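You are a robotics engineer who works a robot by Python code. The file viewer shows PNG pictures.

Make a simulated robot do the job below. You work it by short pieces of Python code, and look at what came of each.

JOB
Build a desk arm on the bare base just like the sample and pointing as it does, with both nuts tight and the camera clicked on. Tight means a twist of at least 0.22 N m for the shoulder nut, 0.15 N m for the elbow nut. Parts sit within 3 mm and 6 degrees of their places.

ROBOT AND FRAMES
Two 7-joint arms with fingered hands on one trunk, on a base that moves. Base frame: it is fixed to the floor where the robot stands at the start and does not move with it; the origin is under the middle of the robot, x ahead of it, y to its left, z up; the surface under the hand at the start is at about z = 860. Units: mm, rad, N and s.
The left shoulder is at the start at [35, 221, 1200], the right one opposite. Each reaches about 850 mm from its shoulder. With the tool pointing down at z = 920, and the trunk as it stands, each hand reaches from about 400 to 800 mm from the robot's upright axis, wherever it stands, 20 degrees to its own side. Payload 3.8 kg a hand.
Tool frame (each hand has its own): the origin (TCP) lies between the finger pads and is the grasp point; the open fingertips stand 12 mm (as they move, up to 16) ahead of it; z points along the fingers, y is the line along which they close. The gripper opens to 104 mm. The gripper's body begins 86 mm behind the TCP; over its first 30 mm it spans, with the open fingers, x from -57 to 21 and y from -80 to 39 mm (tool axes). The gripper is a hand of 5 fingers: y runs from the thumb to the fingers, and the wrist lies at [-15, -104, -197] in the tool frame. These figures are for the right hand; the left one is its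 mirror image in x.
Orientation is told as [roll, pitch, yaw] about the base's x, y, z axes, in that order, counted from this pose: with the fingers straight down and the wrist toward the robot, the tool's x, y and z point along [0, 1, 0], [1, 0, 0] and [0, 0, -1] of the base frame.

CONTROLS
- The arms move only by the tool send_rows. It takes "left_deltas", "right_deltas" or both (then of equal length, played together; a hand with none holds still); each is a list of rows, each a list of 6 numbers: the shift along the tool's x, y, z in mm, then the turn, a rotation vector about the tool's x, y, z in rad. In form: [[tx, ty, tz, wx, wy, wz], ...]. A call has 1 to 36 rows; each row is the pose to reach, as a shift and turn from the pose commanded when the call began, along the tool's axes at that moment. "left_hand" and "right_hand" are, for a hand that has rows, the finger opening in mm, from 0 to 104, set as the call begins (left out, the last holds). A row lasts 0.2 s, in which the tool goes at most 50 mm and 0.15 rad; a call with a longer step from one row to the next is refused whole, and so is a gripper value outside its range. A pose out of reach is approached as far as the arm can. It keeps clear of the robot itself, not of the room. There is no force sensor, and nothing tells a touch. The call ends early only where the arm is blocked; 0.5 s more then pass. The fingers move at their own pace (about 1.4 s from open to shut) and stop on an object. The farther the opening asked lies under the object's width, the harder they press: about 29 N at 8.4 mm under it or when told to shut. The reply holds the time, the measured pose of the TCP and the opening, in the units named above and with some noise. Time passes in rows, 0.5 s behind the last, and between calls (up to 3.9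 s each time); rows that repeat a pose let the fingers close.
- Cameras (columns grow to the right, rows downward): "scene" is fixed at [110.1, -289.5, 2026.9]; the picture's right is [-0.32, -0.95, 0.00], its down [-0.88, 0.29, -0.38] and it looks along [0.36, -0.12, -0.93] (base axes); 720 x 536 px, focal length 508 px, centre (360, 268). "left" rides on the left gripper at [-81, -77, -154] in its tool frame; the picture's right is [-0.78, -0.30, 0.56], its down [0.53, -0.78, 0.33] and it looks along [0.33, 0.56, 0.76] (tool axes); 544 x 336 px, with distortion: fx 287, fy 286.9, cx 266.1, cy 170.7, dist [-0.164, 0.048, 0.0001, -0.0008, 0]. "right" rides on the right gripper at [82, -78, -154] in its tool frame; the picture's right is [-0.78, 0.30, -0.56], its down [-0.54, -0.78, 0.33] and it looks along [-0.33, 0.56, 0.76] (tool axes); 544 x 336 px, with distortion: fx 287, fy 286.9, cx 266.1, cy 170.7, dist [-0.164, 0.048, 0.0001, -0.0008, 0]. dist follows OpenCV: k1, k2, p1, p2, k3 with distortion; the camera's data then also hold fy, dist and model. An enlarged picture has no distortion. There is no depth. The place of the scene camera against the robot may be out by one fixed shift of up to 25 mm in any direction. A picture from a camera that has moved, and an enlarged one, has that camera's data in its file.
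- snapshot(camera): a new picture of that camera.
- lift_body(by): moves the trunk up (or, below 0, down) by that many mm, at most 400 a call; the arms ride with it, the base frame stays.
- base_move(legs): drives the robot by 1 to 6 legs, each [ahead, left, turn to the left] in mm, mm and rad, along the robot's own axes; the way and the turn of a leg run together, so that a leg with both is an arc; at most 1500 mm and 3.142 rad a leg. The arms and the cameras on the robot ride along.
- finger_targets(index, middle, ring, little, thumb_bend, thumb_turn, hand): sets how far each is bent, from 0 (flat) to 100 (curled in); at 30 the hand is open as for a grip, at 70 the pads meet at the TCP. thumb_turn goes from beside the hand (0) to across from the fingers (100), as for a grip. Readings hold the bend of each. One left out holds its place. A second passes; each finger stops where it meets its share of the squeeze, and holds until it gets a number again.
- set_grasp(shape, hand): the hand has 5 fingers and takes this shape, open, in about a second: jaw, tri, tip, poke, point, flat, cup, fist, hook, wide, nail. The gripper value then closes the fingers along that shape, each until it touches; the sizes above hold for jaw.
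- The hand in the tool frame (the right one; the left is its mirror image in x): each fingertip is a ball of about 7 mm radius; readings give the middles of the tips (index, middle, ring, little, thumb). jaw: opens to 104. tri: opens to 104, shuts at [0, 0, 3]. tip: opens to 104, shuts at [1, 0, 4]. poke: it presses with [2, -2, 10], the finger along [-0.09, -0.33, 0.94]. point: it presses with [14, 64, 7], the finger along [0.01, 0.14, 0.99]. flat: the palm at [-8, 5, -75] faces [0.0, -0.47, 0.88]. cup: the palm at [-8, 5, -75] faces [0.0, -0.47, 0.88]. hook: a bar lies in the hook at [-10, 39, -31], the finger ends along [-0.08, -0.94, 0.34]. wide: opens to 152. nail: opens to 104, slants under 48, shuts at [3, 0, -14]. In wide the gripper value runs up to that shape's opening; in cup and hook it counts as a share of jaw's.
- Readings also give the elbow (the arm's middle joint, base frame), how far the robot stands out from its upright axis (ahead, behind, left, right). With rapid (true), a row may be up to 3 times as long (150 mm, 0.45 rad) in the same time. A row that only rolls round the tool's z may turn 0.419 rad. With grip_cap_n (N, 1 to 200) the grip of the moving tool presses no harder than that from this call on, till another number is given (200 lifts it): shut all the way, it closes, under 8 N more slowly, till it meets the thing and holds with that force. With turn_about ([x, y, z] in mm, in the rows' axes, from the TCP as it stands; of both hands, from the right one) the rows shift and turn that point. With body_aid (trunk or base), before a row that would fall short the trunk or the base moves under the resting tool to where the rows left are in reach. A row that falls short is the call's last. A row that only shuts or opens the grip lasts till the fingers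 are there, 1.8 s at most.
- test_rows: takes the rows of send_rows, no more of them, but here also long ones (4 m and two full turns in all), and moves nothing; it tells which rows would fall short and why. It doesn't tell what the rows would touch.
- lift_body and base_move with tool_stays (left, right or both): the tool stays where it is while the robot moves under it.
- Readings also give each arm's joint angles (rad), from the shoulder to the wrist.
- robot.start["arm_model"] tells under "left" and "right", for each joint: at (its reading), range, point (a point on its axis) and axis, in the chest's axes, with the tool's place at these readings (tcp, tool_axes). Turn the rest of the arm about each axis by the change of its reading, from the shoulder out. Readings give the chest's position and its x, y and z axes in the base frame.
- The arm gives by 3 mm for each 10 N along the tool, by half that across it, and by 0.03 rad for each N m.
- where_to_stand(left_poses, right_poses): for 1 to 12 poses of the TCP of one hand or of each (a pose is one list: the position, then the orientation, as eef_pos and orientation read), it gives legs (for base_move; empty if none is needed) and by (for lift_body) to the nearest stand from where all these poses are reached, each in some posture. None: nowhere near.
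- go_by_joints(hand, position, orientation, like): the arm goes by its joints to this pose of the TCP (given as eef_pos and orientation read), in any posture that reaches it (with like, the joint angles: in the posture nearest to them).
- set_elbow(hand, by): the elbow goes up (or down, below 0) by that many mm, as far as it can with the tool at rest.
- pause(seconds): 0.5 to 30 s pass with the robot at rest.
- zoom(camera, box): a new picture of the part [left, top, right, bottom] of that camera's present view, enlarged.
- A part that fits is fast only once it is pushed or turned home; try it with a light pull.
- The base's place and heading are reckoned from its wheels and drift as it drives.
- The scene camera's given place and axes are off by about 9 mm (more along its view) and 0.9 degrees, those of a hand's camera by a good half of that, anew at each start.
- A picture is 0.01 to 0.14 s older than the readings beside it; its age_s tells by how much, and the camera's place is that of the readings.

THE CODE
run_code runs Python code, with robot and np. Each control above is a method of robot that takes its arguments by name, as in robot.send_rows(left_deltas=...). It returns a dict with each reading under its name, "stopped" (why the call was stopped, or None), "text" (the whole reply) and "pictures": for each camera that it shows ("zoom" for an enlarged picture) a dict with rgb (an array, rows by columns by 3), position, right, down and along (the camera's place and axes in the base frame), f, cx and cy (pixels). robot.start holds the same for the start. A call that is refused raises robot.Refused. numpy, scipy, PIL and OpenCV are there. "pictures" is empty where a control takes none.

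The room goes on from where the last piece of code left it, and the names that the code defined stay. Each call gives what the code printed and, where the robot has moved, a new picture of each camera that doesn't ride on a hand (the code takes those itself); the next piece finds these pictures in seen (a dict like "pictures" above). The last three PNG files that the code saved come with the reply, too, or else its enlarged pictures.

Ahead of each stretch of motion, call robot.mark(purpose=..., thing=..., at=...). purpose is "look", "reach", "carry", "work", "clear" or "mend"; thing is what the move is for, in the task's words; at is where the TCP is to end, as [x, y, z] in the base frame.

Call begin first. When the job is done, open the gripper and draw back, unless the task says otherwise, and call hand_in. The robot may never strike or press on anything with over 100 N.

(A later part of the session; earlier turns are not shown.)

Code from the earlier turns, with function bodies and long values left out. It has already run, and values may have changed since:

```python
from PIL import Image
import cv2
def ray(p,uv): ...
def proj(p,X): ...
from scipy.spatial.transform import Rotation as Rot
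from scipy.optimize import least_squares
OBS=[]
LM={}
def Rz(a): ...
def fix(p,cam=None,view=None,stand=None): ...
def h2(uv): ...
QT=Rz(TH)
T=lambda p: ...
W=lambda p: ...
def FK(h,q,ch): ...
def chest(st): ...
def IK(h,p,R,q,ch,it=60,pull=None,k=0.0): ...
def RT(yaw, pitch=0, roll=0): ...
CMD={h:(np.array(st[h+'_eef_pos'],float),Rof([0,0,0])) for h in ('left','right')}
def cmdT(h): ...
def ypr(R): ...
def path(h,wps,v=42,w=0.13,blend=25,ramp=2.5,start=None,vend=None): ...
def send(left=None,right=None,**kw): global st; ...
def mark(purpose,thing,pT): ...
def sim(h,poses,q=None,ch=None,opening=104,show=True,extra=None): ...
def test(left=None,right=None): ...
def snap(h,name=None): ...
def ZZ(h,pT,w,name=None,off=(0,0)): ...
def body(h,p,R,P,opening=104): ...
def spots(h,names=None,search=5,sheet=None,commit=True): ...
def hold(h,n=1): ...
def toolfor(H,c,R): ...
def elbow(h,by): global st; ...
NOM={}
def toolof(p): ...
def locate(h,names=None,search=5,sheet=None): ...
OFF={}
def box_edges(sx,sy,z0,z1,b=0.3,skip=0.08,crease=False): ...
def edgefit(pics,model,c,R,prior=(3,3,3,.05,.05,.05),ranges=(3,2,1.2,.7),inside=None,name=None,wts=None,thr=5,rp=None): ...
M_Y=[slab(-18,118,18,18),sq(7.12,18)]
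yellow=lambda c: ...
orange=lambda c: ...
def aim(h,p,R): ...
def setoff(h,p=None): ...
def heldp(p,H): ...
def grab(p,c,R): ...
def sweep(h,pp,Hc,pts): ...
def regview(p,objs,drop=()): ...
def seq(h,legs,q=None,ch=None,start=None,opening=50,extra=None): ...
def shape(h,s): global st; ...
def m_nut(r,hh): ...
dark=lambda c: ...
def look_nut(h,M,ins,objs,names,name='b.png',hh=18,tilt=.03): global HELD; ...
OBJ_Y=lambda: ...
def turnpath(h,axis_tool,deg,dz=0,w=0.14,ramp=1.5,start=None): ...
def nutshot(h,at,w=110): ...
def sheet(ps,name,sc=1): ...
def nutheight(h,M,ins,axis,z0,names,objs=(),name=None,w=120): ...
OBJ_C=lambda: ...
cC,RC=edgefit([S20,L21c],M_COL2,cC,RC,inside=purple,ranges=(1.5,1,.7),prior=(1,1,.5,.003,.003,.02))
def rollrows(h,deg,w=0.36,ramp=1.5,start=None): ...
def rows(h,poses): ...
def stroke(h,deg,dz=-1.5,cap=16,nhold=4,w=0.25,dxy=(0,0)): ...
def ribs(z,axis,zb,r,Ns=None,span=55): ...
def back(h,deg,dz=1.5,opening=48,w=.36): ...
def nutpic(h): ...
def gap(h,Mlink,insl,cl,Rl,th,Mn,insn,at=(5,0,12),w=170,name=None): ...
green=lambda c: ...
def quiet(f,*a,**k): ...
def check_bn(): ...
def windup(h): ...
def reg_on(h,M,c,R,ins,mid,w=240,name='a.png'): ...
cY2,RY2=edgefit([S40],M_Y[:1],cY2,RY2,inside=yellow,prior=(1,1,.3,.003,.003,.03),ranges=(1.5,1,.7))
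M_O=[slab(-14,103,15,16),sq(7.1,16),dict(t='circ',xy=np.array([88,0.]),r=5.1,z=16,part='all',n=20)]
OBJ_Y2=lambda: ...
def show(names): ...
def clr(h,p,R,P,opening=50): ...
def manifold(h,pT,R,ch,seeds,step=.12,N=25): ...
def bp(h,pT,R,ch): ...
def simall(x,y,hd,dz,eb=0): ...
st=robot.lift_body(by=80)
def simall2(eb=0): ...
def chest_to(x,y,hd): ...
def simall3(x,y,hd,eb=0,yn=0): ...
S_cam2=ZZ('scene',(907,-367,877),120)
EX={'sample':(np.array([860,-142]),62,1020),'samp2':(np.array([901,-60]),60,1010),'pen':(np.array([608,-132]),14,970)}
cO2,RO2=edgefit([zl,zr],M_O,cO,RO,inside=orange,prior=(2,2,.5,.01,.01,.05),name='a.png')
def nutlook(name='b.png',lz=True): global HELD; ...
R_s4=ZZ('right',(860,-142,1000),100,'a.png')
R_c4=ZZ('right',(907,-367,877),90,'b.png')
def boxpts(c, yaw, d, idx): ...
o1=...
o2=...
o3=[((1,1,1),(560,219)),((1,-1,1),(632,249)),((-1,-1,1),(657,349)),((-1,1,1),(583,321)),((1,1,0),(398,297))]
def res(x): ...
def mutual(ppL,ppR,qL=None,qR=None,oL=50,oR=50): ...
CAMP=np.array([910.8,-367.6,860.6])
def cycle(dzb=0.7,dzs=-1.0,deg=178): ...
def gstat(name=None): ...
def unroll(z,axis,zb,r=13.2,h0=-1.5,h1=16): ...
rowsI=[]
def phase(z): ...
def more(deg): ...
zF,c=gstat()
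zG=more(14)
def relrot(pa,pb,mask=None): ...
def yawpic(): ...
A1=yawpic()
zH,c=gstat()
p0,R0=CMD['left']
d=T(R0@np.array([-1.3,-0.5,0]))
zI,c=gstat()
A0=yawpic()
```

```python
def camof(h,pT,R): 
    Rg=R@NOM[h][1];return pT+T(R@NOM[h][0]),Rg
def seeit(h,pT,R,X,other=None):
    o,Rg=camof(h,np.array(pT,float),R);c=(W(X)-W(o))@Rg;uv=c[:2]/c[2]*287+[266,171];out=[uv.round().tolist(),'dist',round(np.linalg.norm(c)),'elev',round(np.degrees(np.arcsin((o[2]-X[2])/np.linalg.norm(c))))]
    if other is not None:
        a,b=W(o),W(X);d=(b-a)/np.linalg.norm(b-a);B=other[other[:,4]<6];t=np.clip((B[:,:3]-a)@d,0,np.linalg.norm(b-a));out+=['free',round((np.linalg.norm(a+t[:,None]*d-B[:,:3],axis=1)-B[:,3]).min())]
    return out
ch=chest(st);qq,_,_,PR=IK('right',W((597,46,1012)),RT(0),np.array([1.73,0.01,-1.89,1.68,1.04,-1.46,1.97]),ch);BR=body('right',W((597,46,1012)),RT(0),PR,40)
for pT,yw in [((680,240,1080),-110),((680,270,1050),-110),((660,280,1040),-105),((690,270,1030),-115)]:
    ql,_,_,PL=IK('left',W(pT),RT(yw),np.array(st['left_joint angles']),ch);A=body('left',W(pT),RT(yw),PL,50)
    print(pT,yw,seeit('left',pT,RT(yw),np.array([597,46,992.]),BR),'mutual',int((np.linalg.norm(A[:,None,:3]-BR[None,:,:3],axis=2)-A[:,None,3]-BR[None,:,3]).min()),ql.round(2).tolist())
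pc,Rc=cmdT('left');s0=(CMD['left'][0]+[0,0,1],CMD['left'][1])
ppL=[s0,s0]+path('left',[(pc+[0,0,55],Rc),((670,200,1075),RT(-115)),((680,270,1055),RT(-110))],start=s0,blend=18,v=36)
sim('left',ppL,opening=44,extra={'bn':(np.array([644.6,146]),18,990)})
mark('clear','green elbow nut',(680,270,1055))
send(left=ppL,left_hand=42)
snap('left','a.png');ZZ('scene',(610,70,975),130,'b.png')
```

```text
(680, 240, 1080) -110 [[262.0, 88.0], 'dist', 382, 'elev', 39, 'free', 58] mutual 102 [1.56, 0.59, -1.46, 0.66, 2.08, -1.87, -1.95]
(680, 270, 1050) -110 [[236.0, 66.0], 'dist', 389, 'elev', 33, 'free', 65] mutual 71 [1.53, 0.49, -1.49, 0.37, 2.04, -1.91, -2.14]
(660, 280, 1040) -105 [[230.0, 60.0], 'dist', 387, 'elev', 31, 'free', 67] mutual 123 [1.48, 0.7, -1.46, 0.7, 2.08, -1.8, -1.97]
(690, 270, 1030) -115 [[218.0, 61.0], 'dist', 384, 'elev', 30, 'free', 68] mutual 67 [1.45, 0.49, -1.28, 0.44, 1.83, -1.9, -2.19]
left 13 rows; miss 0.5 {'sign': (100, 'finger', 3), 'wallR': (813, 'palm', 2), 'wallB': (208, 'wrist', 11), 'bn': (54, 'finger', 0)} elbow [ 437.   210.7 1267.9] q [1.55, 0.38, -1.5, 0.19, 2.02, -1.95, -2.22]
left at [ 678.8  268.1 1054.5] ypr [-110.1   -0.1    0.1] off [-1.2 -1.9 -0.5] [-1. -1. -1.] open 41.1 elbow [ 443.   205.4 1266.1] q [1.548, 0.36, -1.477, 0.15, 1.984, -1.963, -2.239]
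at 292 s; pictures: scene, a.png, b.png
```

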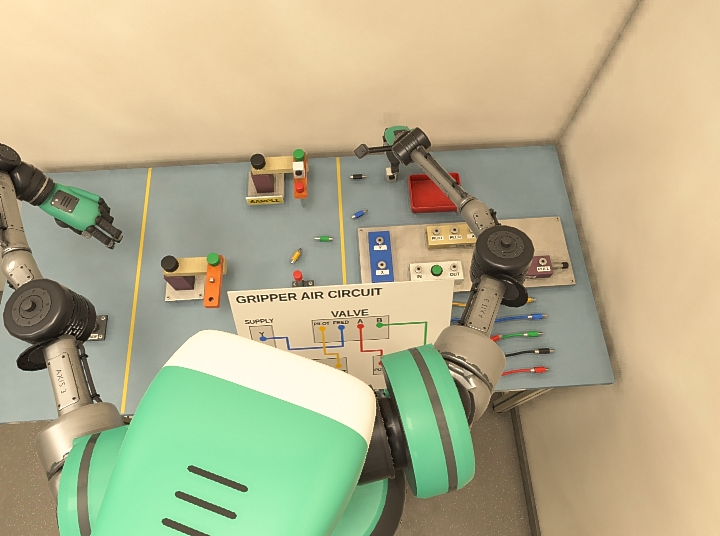

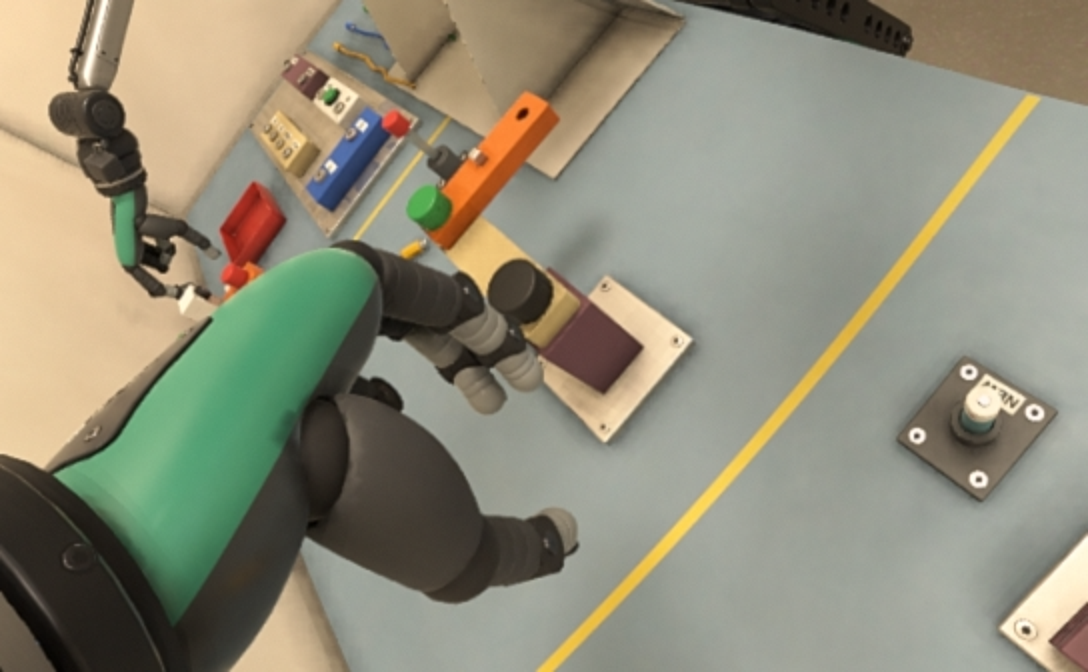

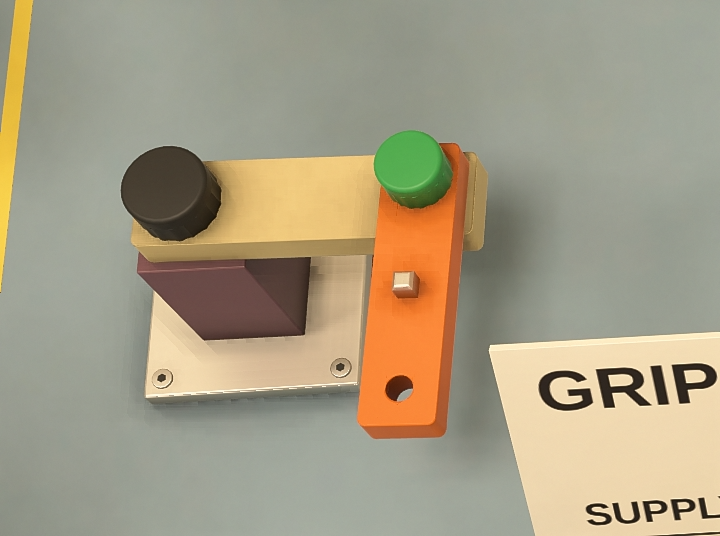

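```python
pl=locate('left',['bFL','bFR','bNL','bNR','newNR','pX','pY_','pIN','phs'],search=3.5,sheet='c.png')
s2=ZZ('scene',(610,70,975),130);zl=ZZ('left',(610,60,980),130)
yel=lambda c:yellow(c) and not orange(c)
cY3,RY3=edgefit([zl,s2],M_Y[:1],cY2,RY2,inside=yel,prior=(2,2,.6,.02,.02,.05),name='b.png');edgefit([s2],M_Y[:1],cY2,RY2,inside=yel,prior=(2,2,.3,.01,.01,.05))
print('before',cY2,np.degrees(Rot.from_matrix(RY2).as_euler('xyz'))[::-1])
M_O2=[M_O[0],M_O[2]]
cO3,RO3=edgefit([zl,s2],M_O2,cO2,Rz(np.radians(178)),inside=orange,prior=(2,2,.6,.03,.03,.05),name='a.png');edgefit([s2],M_O2,cO3,RO3,inside=orange,prior=(2,2,.3,.01,.01,.05))
print('hole',cO3+RO3@[88,0,16],'peg',cO3+RO3@[47,0,16])
print('base spots',[ (n,T(LM[n]).round(1).tolist()) for n in ('bFL','bFR','bNL','bNR')],cC,np.degrees(Rot.from_matrix(RC).as_euler('xyz'))[::-1])
```

```text
left [('bFL', np.float64(9.0), np.float64(1.1)), ('bFR', np.float64(4.7), np.float64(1.3)), ('bNL', np.float64(9.1), np.float64(0.9)), ('bNR', np.float64(8.2), np.float64(1.1)), ('newNR', np.float64(12.4), np.float64(0.3)), ('pX', np.float64(15.4), np.float64(2.4)), ('pY_', np.float64(15.4), np.float64(2.5)), ('pIN', np.float64(13.8), np.float64(2.7)), ('phs', np.float64(15.5), np.float64(3.3))]
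view fix [-0.4 -0.7  0.8] [ 0.4 -1.4 -3.5] res 16.9 tool [ 677.6  267.1 1055.8] [-110.2    0.     0.1] off [-2.4 -2.9  0.8]
edgefit [22, 94] inl 106 rms 0.17 sd [0.26, 0.16, 0.4, 0.29, 0.55, 0.19]
  at [644.83, 146.2, 951.21] ypr [-90.71, 0.59, 0.96]
edgefit [97] inl 83 rms 0.14 sd [0.24, 0.26, 0.3, 0.33, 0.42, 0.26]
  at [644.56, 145.7, 951.79] ypr [-91.1, 0.0, 0.8]
before [644.6 146.1 951.8] [-90.3   0.1   0.8]
edgefit [97, 124] inl 202 rms 0.16 sd [0.11, 0.14, 0.16, 0.35, 0.14, 0.11]
  at [643.21, 46.03, 968.72] ypr [178.11, 0.12, 0.36]
edgefit [123] inl 114 rms 0.14 sd [0.35, 0.17, 0.3, 0.41, 0.43, 0.17]
  at [643.18, 46.05, 968.73] ypr [178.03, 0.2, 0.02]
hole [555.2  49.  984.5] peg [596.2  47.7 984.6]
base spots [('bFL', [682.6, 184.2, 872.3]), ('bFR', [683.2, 108.3, 872.3]), ('bNL', [606.7, 183.6, 872.3]), ('bNR', [607.3, 107.7, 872.3])] [644.5 146.  871.7] [0.2 0.1 0.2]
at 292 s; pictures: c.png, b.png, a.png
```

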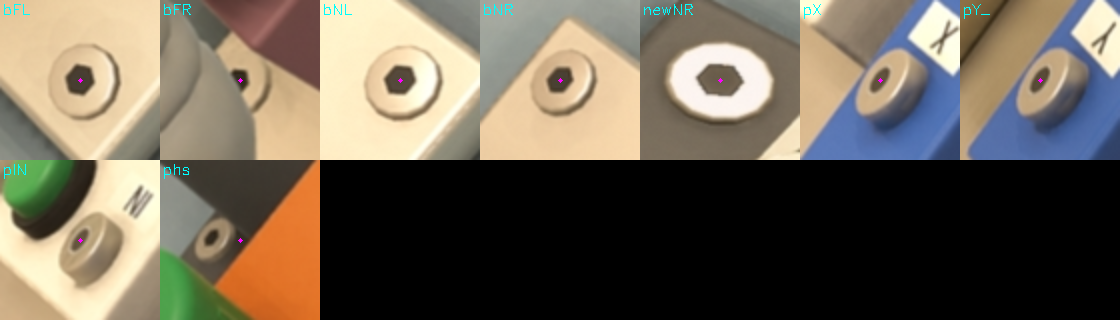

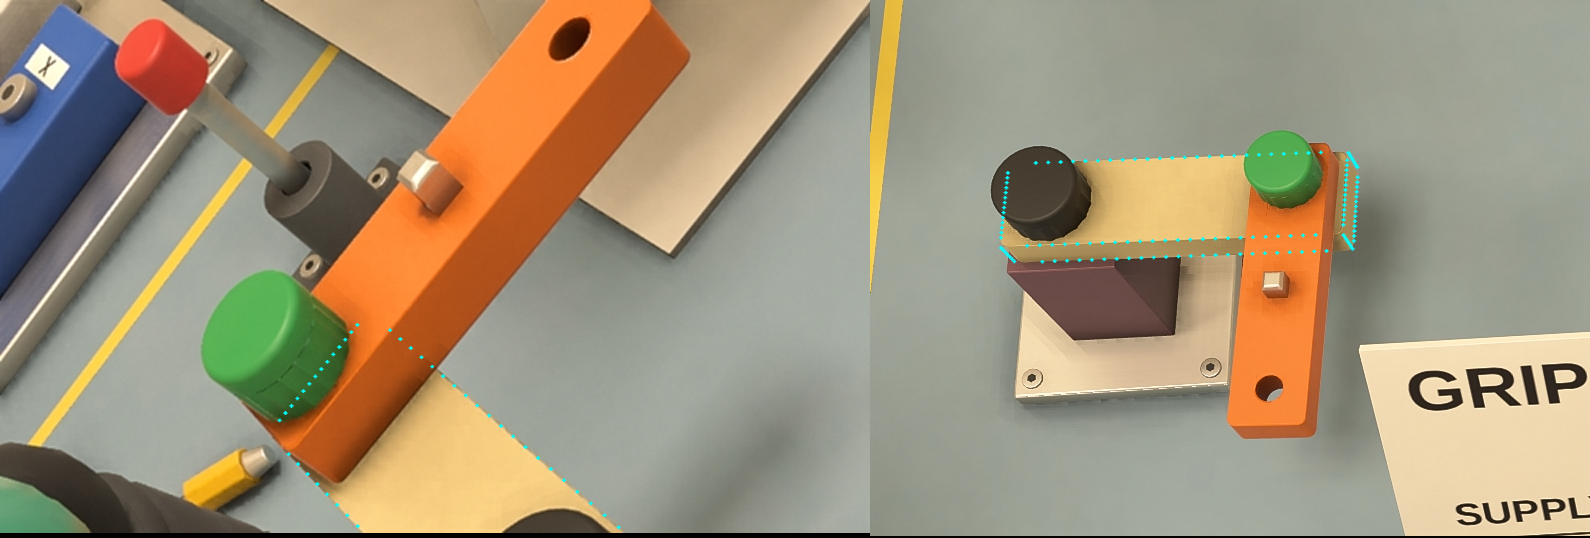

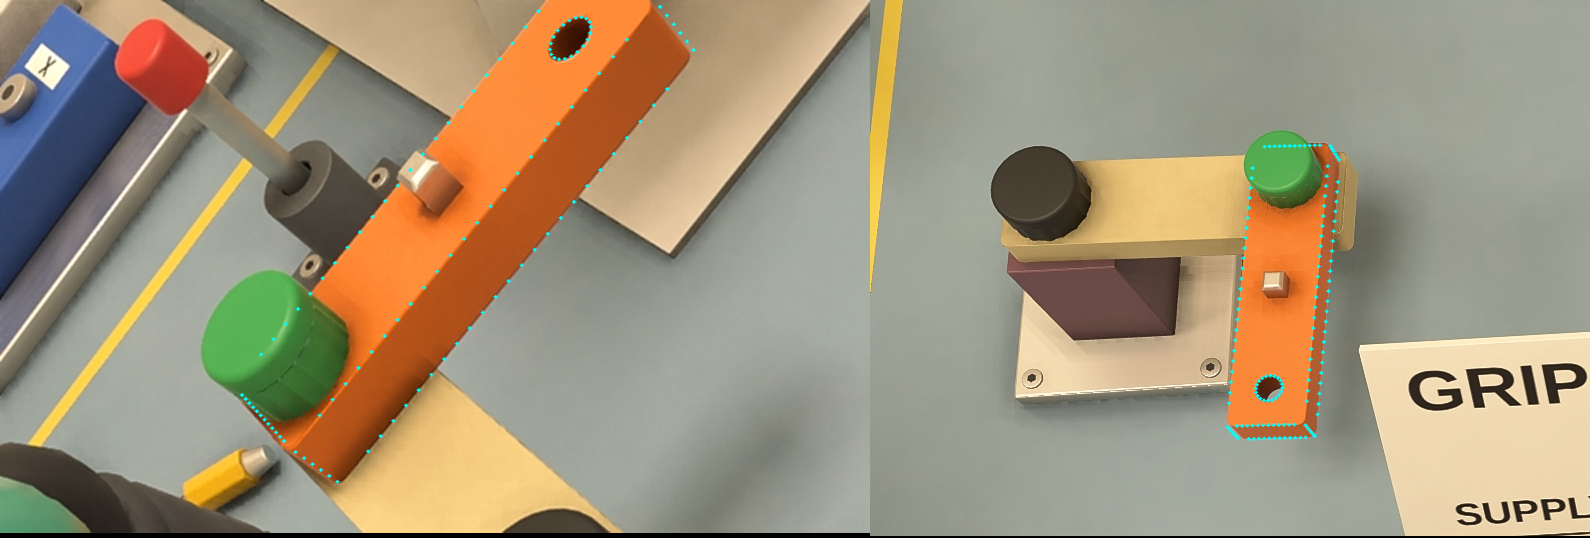

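```python
OBS[:]=[o for o in OBS if not(o['view']==pl['view'] and o['n'] in ('phs','bFR','pX','pY_','pIN'))]
white=lambda c:min(c)>105 and c[0]>c[2]*1.03 and c[0]>=c[1]*.98
def m_cam(a=21.6,b=24,h=35.2): return [box_edges((-a/2,a/2),(-b/2,b/2),0,h,b=0.25,crease=True,skip=.12)]
pr=snap('right');zr=ZZ('right',CAMP+[0,0,18],120,'b.png');setoff('right',zr)
R0c=Rz(np.radians(3.4))
cK,RK=edgefit([zr,S_cam2],m_cam(),CAMP,R0c,inside=white,prior=(3,3,.5,.005,.005,.08),name='a.png')
for a,b,h in [(22,24,36),(22,24,35),(21,24,35),(22,24,34),(20,24,34)]:
    print(a,b,h,end=' ');edgefit([zr,S_cam2,R_c4],m_cam(a,b,h),cK,RK,inside=white,prior=(3,3,.5,.005,.005,.08),ranges=(1.5,1,.7))
```

```text
tool [ 911.3 -365.5  940.3] [ 3. -0.  0.] reading [ 912.3 -366.1  942.3] [ 2.9 -0.1  0. ]
edgefit [60, 73] inl 81 rms 0.18 sd [0.26, 0.13, 0.41, 0.23, 0.28, 0.5]
  at [911.41, -367.4, 860.5] ypr [3.59, -0.0, 0.06]
22 24 36 edgefit [40, 70, 63] inl 145 rms 0.22 sd [0.17, 0.12, 0.18, 0.22, 0.23, 0.41]
  at [910.88, -367.3, 860.3] ypr [2.27, -0.12, -0.0]
22 24 35 edgefit [43, 72, 62] inl 140 rms 0.21 sd [0.18, 0.11, 0.16, 0.22, 0.24, 0.41]
  at [910.92, -367.27, 861.04] ypr [2.44, -0.02, 0.12]
21 24 35 edgefit [42, 70, 64] inl 135 rms 0.21 sd [0.17, 0.13, 0.16, 0.22, 0.26, 0.4]
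  at [911.55, -367.55, 860.94] ypr [4.63, 0.0, 0.09]
22 24 34 edgefit [67, 70, 53] inl 117 rms 0.24 sd [0.21, 0.13, 0.26, 0.24, 0.26, 0.45]
  at [911.66, -367.43, 860.72] ypr [3.67, -0.0, 0.1]
20 24 34 edgefit [45, 66, 38] inl 88 rms 0.19 sd [0.21, 0.12, 0.28, 0.24, 0.26, 0.54]
  at [911.53, -367.27, 860.3] ypr [3.04, -0.04, 0.07]
at 292 s; pictures: b.png, a.png
```

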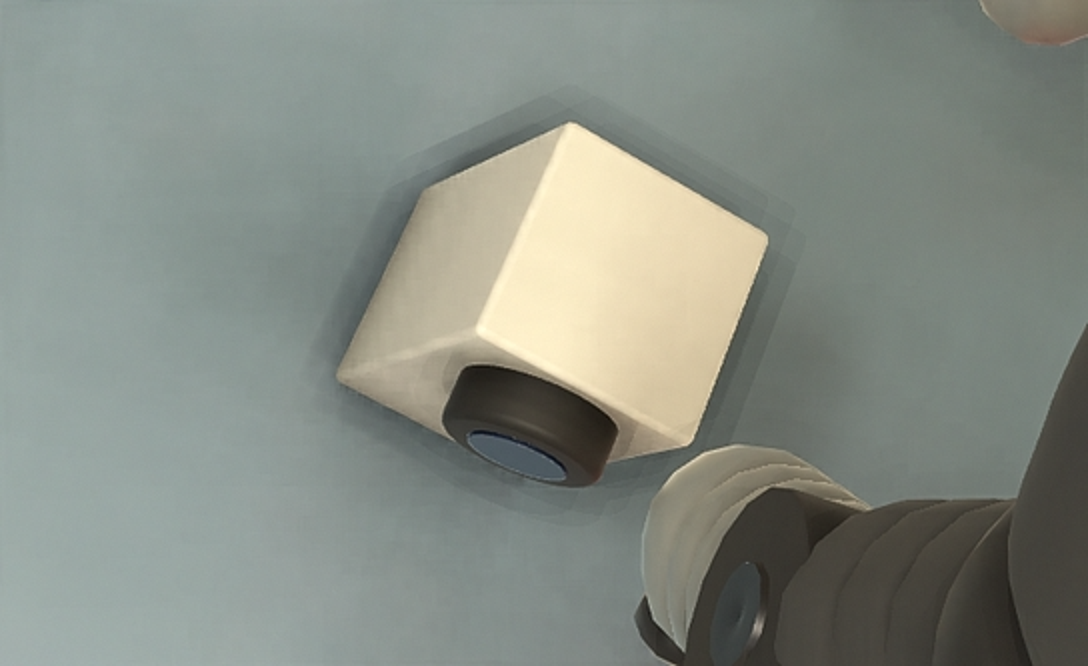

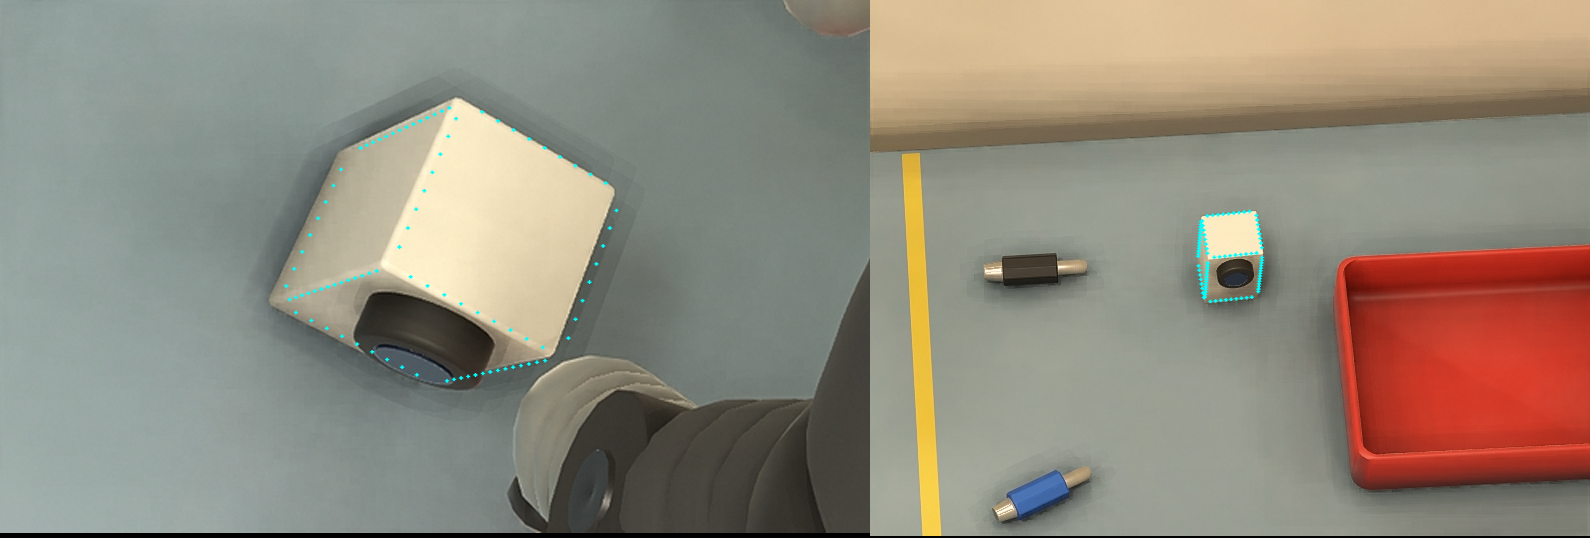

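```python
o4=[((1,1,1),(570,120)),((1,-1,1),(771,236)),((-1,-1,1),(695,445)),((-1,1,1),(479,332)),((1,1,0),(423,189)),((-1,1,0),(333,379))]
def res(x):
    d=x[:3];r=[]
    for p,o,c,yw,sc in ((R_s4,o1,np.r_[x[3:5],985.4],x[5],2),(S_cam2,o2,np.r_[x[6:8],860.6],x[8],1),(R_c4,o3,np.r_[x[6:8]+x[9:11],860.6],x[8],2),(zr,o4,np.r_[x[6:8]+x[11:13],860.6+x[13]],x[8],2)):
        u=proj(fix(p),boxpts(c,yw,d,[a for a,b in o])@QT.T);uv=np.array([h2(b) if sc==2 else b for a,b in o]);r.append((u-uv).ravel())
    return np.concatenate(r+[x[9:14]/1.5])
sol=least_squares(res,[22,22,34,855,-142,0,907,-367,0,0,0,0,0,0]);x=sol.x;print(x[:5].round(2),np.degrees(x[5]),x[6:8].round(2),np.degrees(x[8]),x[9:],np.abs(sol.fun).max())
cK=np.r_[x[6:8]+x[11:13],860.6+x[13]];RK=Rz(x[8])
for a,b,h in [(22,24,36),(22,24,35),(21,24,35),(22,24,34),(21.5,24,35.5)]:
    print(a,b,h,end=' ');edgefit([zr],m_cam(a,b,h),cK,RK,inside=white,prior=(3,3,.5,.005,.005,.08),ranges=(1.5,1,.7))
# lens centre: intersect the ray with the plane y=0 of the part
def onplane(p,uv,c,n,sc=2):
    o,d=ray(fix(p),h2(uv) if sc==2 else uv);o,d=T(o),T(d);return o+d*((c-o)@n)/(d@n)
print('lens',RK.T@(onplane(zr,(516,456),cK,RK[:,1])-cK), Rz(x[5]).T@(onplane(R_s4,(621,426),np.r_[x[3:5],985.4],Rz(x[5])[:,1])-np.r_[x[3:5],985.4]))
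```

```text
[  21.3   23.8   35.2  855.5 -142.8] 1.0568798022334152 [ 910.7 -367.5] 3.9153977774793884 [ 0.5 -0.7  0.2  1.2  0.4] 2.1352510713909396
22 24 36 edgefit [77] inl 76 rms 0.16 sd [0.25, 0.19, 0.46, 0.23, 0.25, 0.51]
  at [910.55, -366.0, 860.95] ypr [4.44, -0.02, -0.08]
22 24 35 edgefit [78] inl 78 rms 0.15 sd [0.22, 0.2, 0.46, 0.24, 0.24, 0.48]
  at [910.84, -366.18, 861.05] ypr [4.73, 0.0, 0.01]
21 24 35 edgefit [69] inl 64 rms 0.26 sd [0.24, 0.21, 0.49, 0.24, 0.26, 0.64]
  at [910.41, -365.99, 861.06] ypr [2.6, -0.03, 0.04]
22 24 34 edgefit [75] inl 67 rms 0.21 sd [0.23, 0.21, 0.48, 0.25, 0.25, 0.52]
  at [910.97, -366.32, 861.07] ypr [4.8, 0.04, 0.05]
21.5 24 35.5 edgefit [78] inl 73 rms 0.18 sd [0.23, 0.2, 0.47, 0.24, 0.24, 0.54]
  at [910.56, -365.94, 861.13] ypr [5.23, -0.07, 0.0]
lens [-15.9   0.   24.6] [-16.    0.   25.3]
at 292 s; pictures: none, as the robot has not moved
```

```python
M_K=m_cam(22,24,35.4)
mark('reach','camera',(910,-367,890))
cK,RK=edgefit([zr],M_K,cK,RK,inside=white,prior=(3,3,.5,.005,.005,.08),ranges=(1.5,1,.7));H0=grab(zr,cK,RK)
elbow('right',45)
z=ZZ('right',cK+[0,0,18],120);setoff('right',z)
c,R=heldp(z,H0);cK,RK=edgefit([z],M_K,c,R,inside=white,prior=(3,3,.5,.005,.005,.02),name='a.png')
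cK=np.array([*cK[:2],cK[2]]);yk=4.3
t1=aim('right',cK+Rz(np.radians(yk))@[-1.2,0,29.3],RT(yk))
pp=path('right',[t1],v=12,ramp=1.5);q,b,w=sim('right',pp,opening=42)
```

```text
edgefit [77] inl 77 rms 0.14 sd [0.23, 0.19, 0.46, 0.24, 0.24, 0.5]
  at [910.75, -366.12, 860.99] ypr [4.63, -0.02, -0.03]
right at [ 912.  -366.3  941.8] ypr [ 2.9 -0.1  0. ] off [1.2 0.3 2.2] [ 0. -1. -2.] open 42.3 elbow [ 522.5 -494.2 1262. ] q [1.592, 0.764, -2.033, 1.065, 1.374, -0.593, 0.688]
tool [ 911.1 -365.6  939.8] [ 3.  -0.   0.1] reading [ 912.  -366.3  941.8] [ 2.9 -0.1  0. ]
edgefit [76] inl 76 rms 0.15 sd [0.22, 0.19, 0.46, 0.24, 0.24, 0.47]
  at [910.87, -366.18, 860.51] ypr [4.72, -0.03, -0.02]
right 6 rows; miss 0.0 {'sign': (41, 'elbow', 5), 'wallR': (255, 'elbow', 0), 'wallB': (29, 'finger', 0)} elbow [ 526.5 -477.7 1236.5] q [1.48, 0.71, -2.03, 0.96, 1.4, -0.49, 0.64]
at 293 s; pictures: scene, a.png
```

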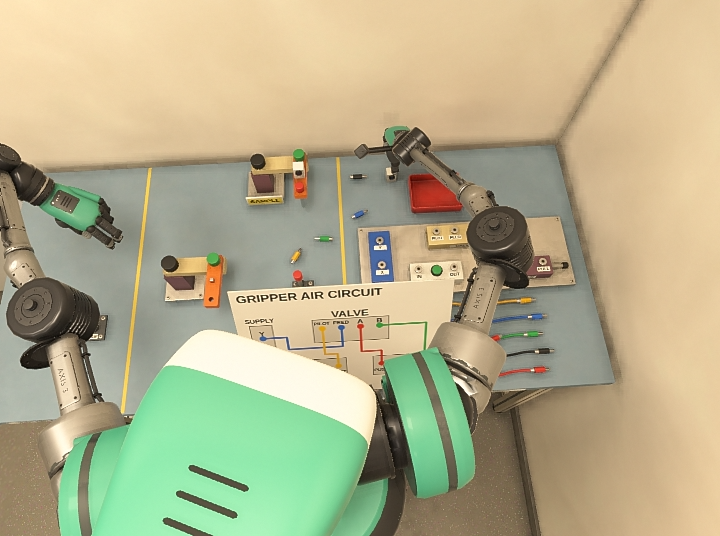

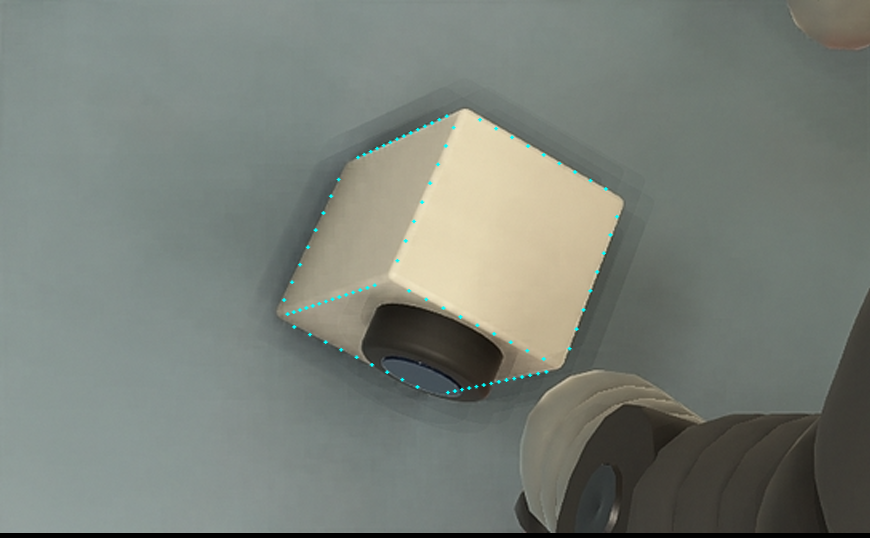

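```python
send(right=pp)
z=ZZ('right',cK+[0,0,18],130);setoff('right',z)
c,R=edgefit([z],M_K,cK,RK,inside=white,prior=(3,3,2,.005,.005,.02),name='a.png');print(grab(z,c,R)[0],st['right_fingertips'])
```

```text
right at [ 910.6 -366.6  889.3] ypr [ 4.  -0.1  0.1] off [ 1.2  0.7 -0.3] [ 2. -1. -6.] open 42.3 elbow [ 524.4 -480.7 1233. ] q [1.464, 0.712, -2.005, 0.949, 1.393, -0.504, 0.634]
tool [ 910.7 -368.4  889.9] [4.  0.  0.1] reading [ 910.6 -366.6  889.3] [ 4.  -0.1  0.1]
edgefit [62] inl 62 rms 0.14 sd [0.57, 0.42, 0.96, 0.26, 0.27, 0.49]
  at [911.43, -366.15, 861.49] ypr [4.45, -0.04, -0.05]
[ 2.1  0.9 28.5] [[9.1, 28.1, 3.8], [-9.1, 28.2, 4.2], [-25.1, -7.1, -56.4], [-35.4, -8.6, -61.1], [0.1, -28.9, 3.1]]
at 295 s; pictures: scene, a.png
```

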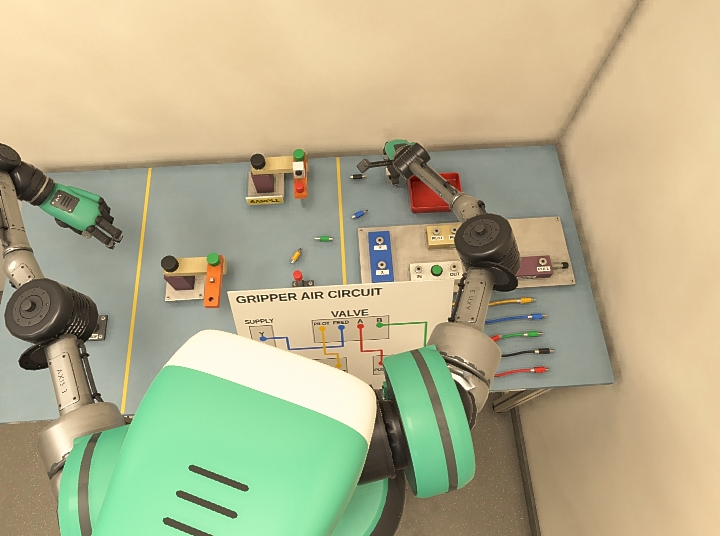

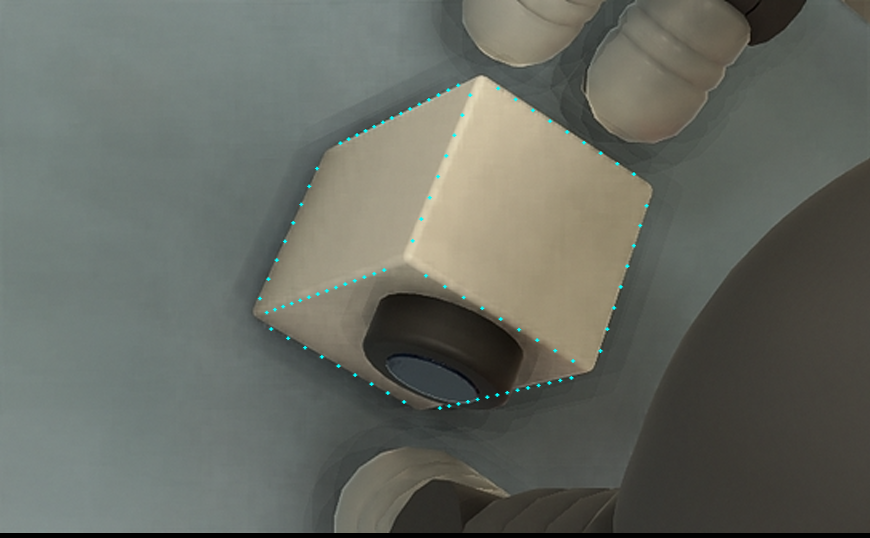

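```python
p0,R0=CMD['right'];t1=(p0+R0@np.array([2.4,0,0])+[0,0,.3],R0)
send(right=[t1])
send(right=hold('right',1),right_hand=0,grip_cap_n=13);print(st['right_fingertips'])
z=ZZ('right',cK+[0,0,18],130);c,R=edgefit([z],M_K,cK,RK,inside=white,prior=(3,3,2,.04,.04,.04),name='b.png');HELD=grab(z,c,R);print(HELD[0])
```

```text
right at [ 910.  -366.1  889.8] ypr [ 4.1 -0.1  0. ] off [ 0.8 -1.2 -0.1] [ 1. -1. -4.] open 42.3 elbow [ 522.9 -478.5 1236.9] q [1.468, 0.712, -2.007, 0.958, 1.381, -0.506, 0.648]
right at [ 910.  -366.1  889.6] ypr [ 4.1 -0.1  0.1] off [ 0.8 -1.3 -0.3] [ 2. -1. -4.] open 23.6 elbow [ 522.9 -478.5 1236.9] q [1.468, 0.712, -2.007, 0.958, 1.381, -0.506, 0.648]
[[8.9, 19.4, 4.5], [-7.7, 17.7, 4.0], [-24.5, -7.3, -58.3], [-35.5, -8.3, -64.4], [-1.0, -19.1, 2.6]]
edgefit [65] inl 65 rms 0.14 sd [0.82, 0.51, 1.03, 0.58, 0.8, 0.55]
  at [911.45, -366.31, 861.94] ypr [3.43, 0.49, 0.19]
[ 0.   2.  28.8]
at 296 s; pictures: scene, b.png
```

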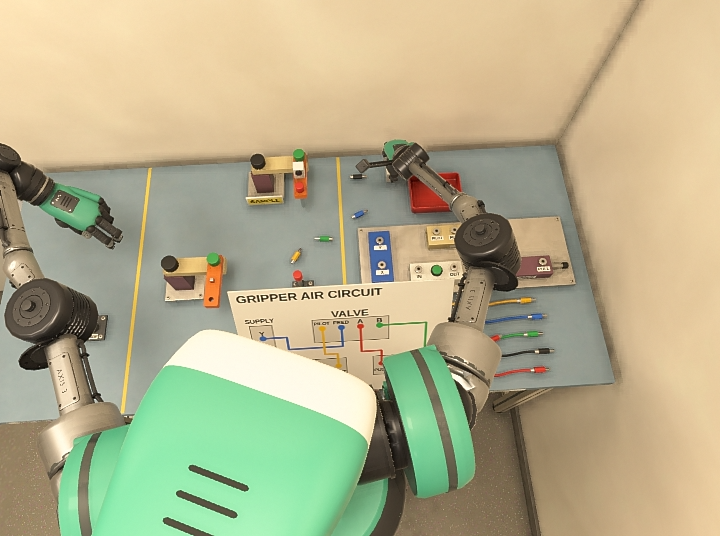

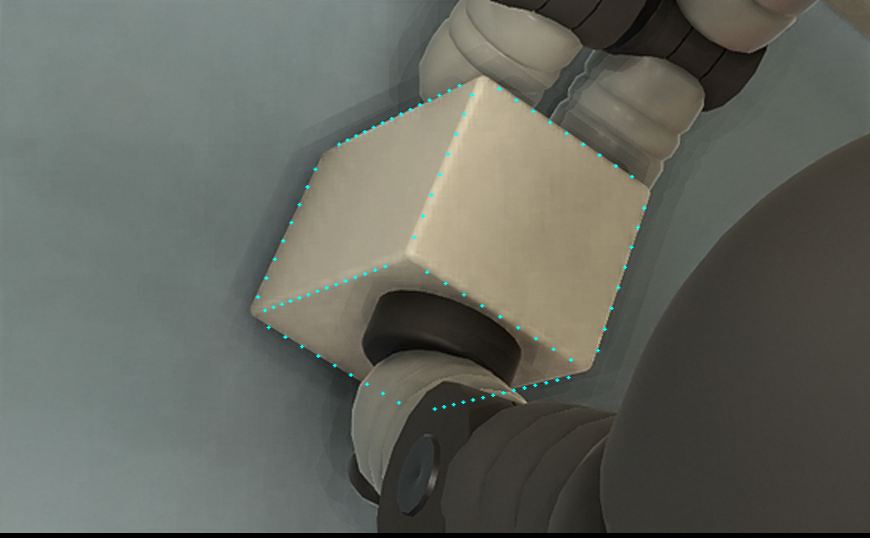

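```python
pc,Rc=cmdT('right');mark('carry','camera',(596,48,1014))
send(right=path('right',[(pc+[0,0,27],Rc)],v=9,ramp=1.5));print(st['right_fingertips'])
p=snap('right');c,R=heldp(p,HELD);z=ZZ('right',c+[0,0,18],130)
c,R=edgefit([z],M_K,c,R,inside=white,prior=(3,3,2,.08,.08,.08),name='a.png');HELD=grab(z,c,R);print(HELD[0])
OFF['right']=(np.array([-.8,0,2]),np.eye(3))
PEG=cO3+RO3@[47,0,16];tgt=toolfor(HELD,PEG+[0,0,32],Rz(np.radians(-1.9)));print(tgt[0],ypr(tgt[1]))
pc,Rc=cmdT('right')
wp=[(pc+[-8,0,70],Rc),((840,-320,1105),RT(4)),((730,-120,1135),RT(2)),((610,50,1100),tgt[1]),aim('right',*tgt)]
pp=path('right',wp,blend=28);q,b,w=sim('right',pp,opening=30,extra=EX);mutual(hold('left'),pp)
t2=aim('right',*toolfor(HELD,PEG+[0,0,-3],Rz(np.radians(-1.9))));pp2=path('right',[t2],start=pp[-1],v=8);sim('right',pp2,q=q,opening=30);test(right=pp+pp2[-1:])
```

```text
right at [ 910.9 -367.   918.6] ypr [ 4.1 -0.1  0.1] off [ 1.7 -2.2  1.7] [ 2. -1. -4.] open 22.0 elbow [ 524.3 -488.7 1250.7] q [1.541, 0.745, -2.03, 1.025, 1.384, -0.55, 0.661]
[[9.5, 18.1, 4.3], [-7.7, 17.7, 4.0], [-24.9, -5.1, -65.5], [-37.2, -6.6, -69.7], [-1.0, -19.1, 2.6]]
edgefit [74] inl 74 rms 0.13 sd [0.44, 0.33, 0.84, 0.47, 0.43, 0.52]
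  at [911.58, -364.2, 889.16] ypr [3.51, -0.09, 0.19]
[ 0.4  2.1 28.4]
[ 594.2   47.3 1045.1] [-1.4  0.  -0.1]
right 20 rows; miss 0.0 {'sign': (34, 'palm', 19), 'wallR': (205, 'elbow', 5), 'wallB': (36, 'finger', 0), 'sample': (83, 'cam', 0), 'samp2': (143, 'finger', 10), 'pen': (161, 'finger', 19)} elbow [ 534.  -272.  1350.7] q [1.88, -0.01, -1.91, 1.7, 1.2, -1.43, 1.99]
mutual [370, 370, 370, 370, 370, 370, 370, 370, 350, 310, 271, 231, 191, 151, 111, 72, 39, 26, 30, 32]
right 7 rows; miss 0.0 {'sign': (20, 'palm', 6), 'wallR': (432, 'upper', 6), 'wallB': (349, 'finger', 0)} elbow [ 535.7 -264.8 1333.4] q [1.83, -0.03, -1.97, 1.68, 1.14, -1.39, 2.03]
every row is in reach
at 298 s; pictures: scene, a.png
```

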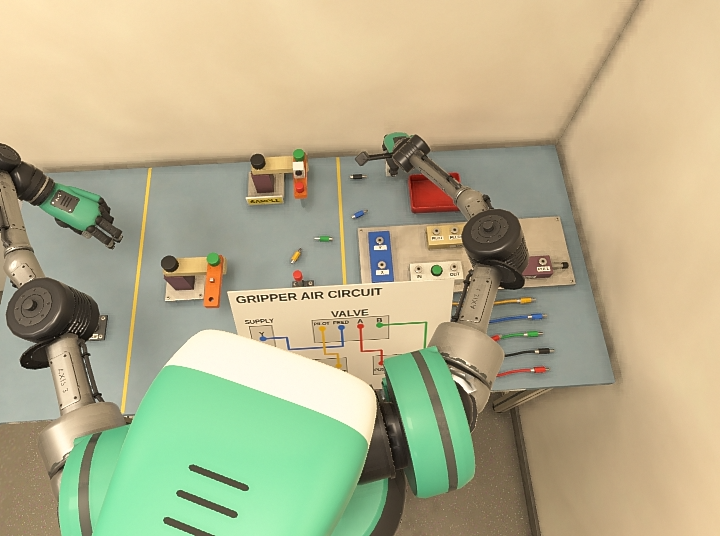

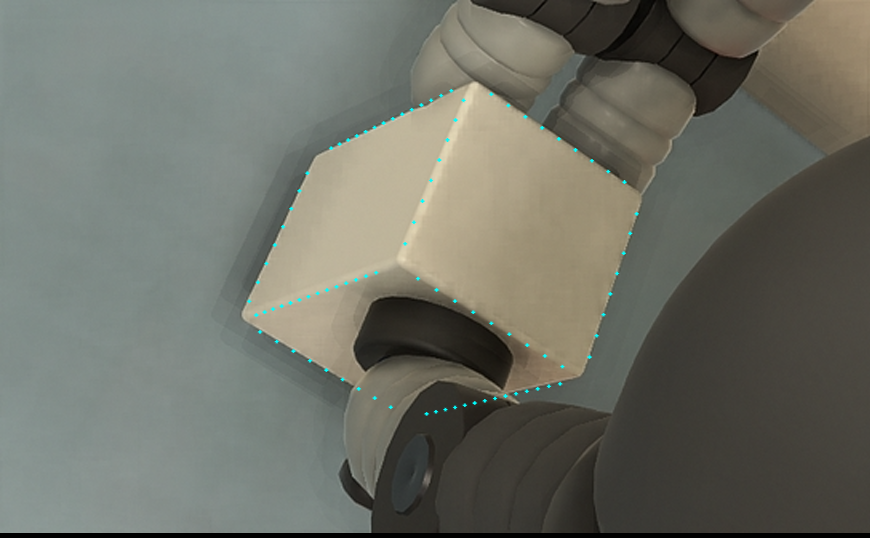

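```python
pl=locate('left',['bFL','bNL','bNR','newNR'],search=3.5)
regview(pl,[(ZZ('left',(600,47,980),130),M_O2,cO3,RO3,orange)])
zp=ZZ('left',PEG+[0,0,5],90);sp=ZZ('scene',PEG+[0,0,5],120)
M_P=[box_edges((-4,4),(-4,4),0,7.8,b=0.1,crease=False,skip=.15),dict(t='poly',v=[(-3,-3,9),(3,-3,9),(3,3,9),(-3,3,9)],n=5)]
ims=[]
for z_,sc in ((zp,4),(sp,8)):
    f=fix(z_);u0=proj(f,W(PEG+[0,0,4]))[0];hw=int(300/sc);x0,y0=int(u0[0])-hw,int(u0[1])-hw
    im=cv2.resize(z_['rgb'][y0:y0+2*hw,x0:x0+2*hw],(600,600),interpolation=cv2.INTER_CUBIC);k=600/(2*hw)
    for X in [(sx*4,sy*4,zz) for sx in(-1,1) for sy in (-1,1) for zz in (0,8)]+[(sx*3,sy*3,9) for sx in(-1,1) for sy in (-1,1)]:
        u=(proj(f,W(PEG+RO3@np.array(X,float)))[0]-[x0,y0]+.5)*k-.5;cv2.circle(im,tuple(int(round(v)) for v in u),3,(0,255,255) if X[2]<9 else (255,0,255),-1)
    ims.append(im)
Image.fromarray(np.hstack(ims)).save('a.png')
for pT,yw in [((655,275,1055),-104),((640,280,1060),-105)]:
    ppL=path('left',[(np.array(pT,float),RT(yw))],v=12);ppL=hold('left',3)+ppL;mutual(ppL,pp);sim('left',ppL);print(seeit('left',pT,RT(yw),PEG,BR))
```

```text
left [('bFL', np.float64(9.1), np.float64(1.3)), ('bNL', np.float64(9.2), np.float64(1.1)), ('bNR', np.float64(8.0), np.float64(1.1)), ('newNR', np.float64(12.4), np.float64(0.6))]
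view fix [-0.2 -0.5  0.5] [-1.3  0.1 -3.5] res 0.6 tool [ 677.7  267.4 1055.5] [-110.1   -0.1    0. ] off [-2.3 -2.6  0.5]
view fix [-0.53, -0.95, 0.68] [ 0.2 -1.5 -4.4] n [112] spots 0.5 tool [ 677.5  266.9 1055.8] [-110.2   -0.     0. ] off [-2.5 -3.1  0.8]
mutual [370, 370, 370, 370, 370, 370, 370, 370, 349, 309, 270, 230, 191, 150, 110, 71, 37, 23, 25, 27]
left 8 rows; miss 11.5 {'sign': (193, 'elbow', 3), 'wallR': (866, 'upper', 7), 'wallB': (210, 'wrist', 2)} elbow [ 436.4  209.8 1257.8] q [1.57, 0.37, -1.99, 0.1, 2.51, -1.97, -2.2]
[[243.0, 74.0], 'dist', 392, 'elev', 35, 'free', 70]
mutual [370, 370, 370, 370, 370, 370, 370, 370, 356, 316, 277, 237, 197, 157, 117, 77, 43, 28, 29, 31]
left 9 rows; miss 22.6 {'sign': (193, 'elbow', 4), 'wallR': (866, 'upper', 8), 'wallB': (210, 'wrist', 2)} elbow [ 433.   215.7 1254.5] q [1.59, 0.37, -2.33, 0.1, 2.82, -1.98, -2.24]
[[234.0, 85.0], 'dist', 400, 'elev', 35, 'free', 69]
at 298 s; pictures: a.png
```

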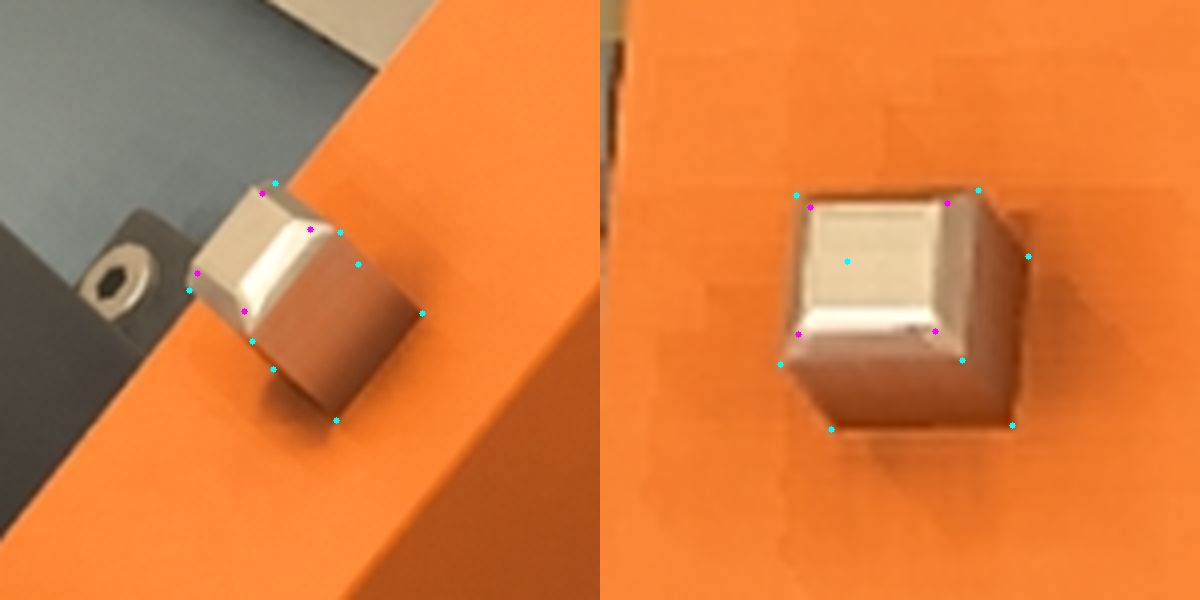

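```python
q=np.array(st['left_joint angles']);ch=chest(st)
for q4 in (0,.1,.2,.3,.4,.6,.9):
    qq=q.copy();qq[3]=q4;P=FK('left',qq,ch)[2];print(q4,round(np.linalg.norm(P[5]-P[1]),1),end='; ')
print()
for pT,yw in [((640,265,1070),-100),((630,250,1075),-95),((620,270,1080),-90)]:
    ppL=path('left',[(np.array(pT,float),RT(yw))],v=14);test(left=ppL);ppL=hold('left',2)+ppL;mutual(ppL,pp);sim('left',ppL);print(seeit('left',pT,RT(yw),PEG,BR))
```

```text
0 620.0; 0.1 622.2; 0.2 622.8; 0.3 621.9; 0.4 619.5; 0.6 609.9; 0.9 584.2; 
every row is in reach
mutual [370, 370, 370, 370, 370, 370, 370, 370, 349, 309, 270, 230, 190, 150, 110, 71, 37, 23, 25, 27]
left 8 rows; miss 29.1 {'sign': (192, 'elbow', 3), 'wallR': (866, 'upper', 7), 'wallB': (210, 'wrist', 1)} elbow [ 436.4  209.8 1258.3] q [1.6, 0.35, -2.31, 0.1, 2.83, -1.97, -2.13]
[[255.0, 85.0], 'dist', 390, 'elev', 38, 'free', 66]
every row is in reach
mutual [370, 370, 370, 370, 370, 370, 370, 370, 344, 305, 265, 226, 186, 146, 106, 66, 32, 18, 21, 23]
left 9 rows; miss 41.4 {'sign': (190, 'elbow', 3), 'wallR': (866, 'upper', 8), 'wallB': (210, 'wrist', 1)} elbow [ 438.6  205.4 1257.9] q [1.59, 0.34, -2.26, 0.09, 2.81, -1.98, -2.03]
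[[267.0, 90.0], 'dist', 378, 'elev', 40, 'free', 62]
every row is in reach
mutual [370, 370, 370, 370, 370, 370, 370, 370, 351, 312, 272, 233, 193, 152, 112, 73, 39, 26, 29, 31]
left 10 rows; miss 44.3 {'sign': (191, 'elbow', 2), 'wallR': (866, 'upper', 9), 'wallB': (210, 'wrist', 1)} elbow [ 435.4  212.2 1262. ] q [1.61, 0.36, -2.3, 0.09, 2.82, -1.97, -1.98]
[[270.0, 80.0], 'dist', 394, 'elev', 39, 'free', 62]
at 298 s; pictures: scene
```

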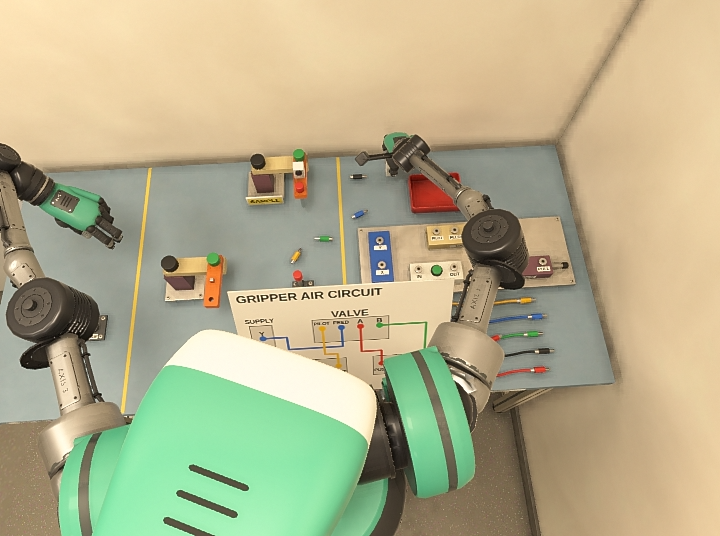

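```python
ppL=path('left',[(np.array((640,265,1070.)),RT(-100))],v=14)
qs=np.array(st['left_joint angles']);qs[3]=.35;qs=IK('left',*ppL[1],qs,ch)[0]
mutual(ppL[1:],pp,qL=qs);sim('left',ppL[1:],q=qs)
send(left=ppL,right=pp);print(st['right_fingertips'])
snap('right','a.png');snap('left','b.png')
```

```text
mutual [370, 370, 370, 370, 370, 370, 370, 370, 367, 333, 301, 271, 241, 212, 184, 159, 141, 129, 126, 125]
left 5 rows; miss 0.0 {'sign': (234, 'finger', 4), 'wallR': (866, 'upper', 4), 'wallB': (221, 'wrist', 0)} elbow [ 348.   312.9 1253.8] q [1.45, 0.84, -1.33, 0.98, 2.05, -1.76, -1.73]
left at [ 639.8  265.7 1069.6] ypr [-100.    -0.1   -0.1] off [-0.2  0.7 -0.4] [-1.  1.  0.] open 41.1 elbow [ 350.3  313.4 1268.9] q [1.546, 0.85, -1.506, 0.979, 2.161, -1.717, -1.765]
right at [ 598.    44.4 1043.9] ypr [-1.4  0.  -0.2] off [ 3.  -2.9  0.8] [-2. -1.  1.] open 21.9 elbow [ 533.6 -274.8 1350.4] q [1.883, 0.0, -1.915, 1.696, 1.197, -1.428, 1.983]
[[9.5, 18.1, 4.3], [-7.7, 17.7, 4.0], [-24.9, -5.1, -65.5], [-37.2, -6.6, -69.7], [-1.0, -19.1, 2.6]]
at 303 s; pictures: scene, a.png, b.png
```

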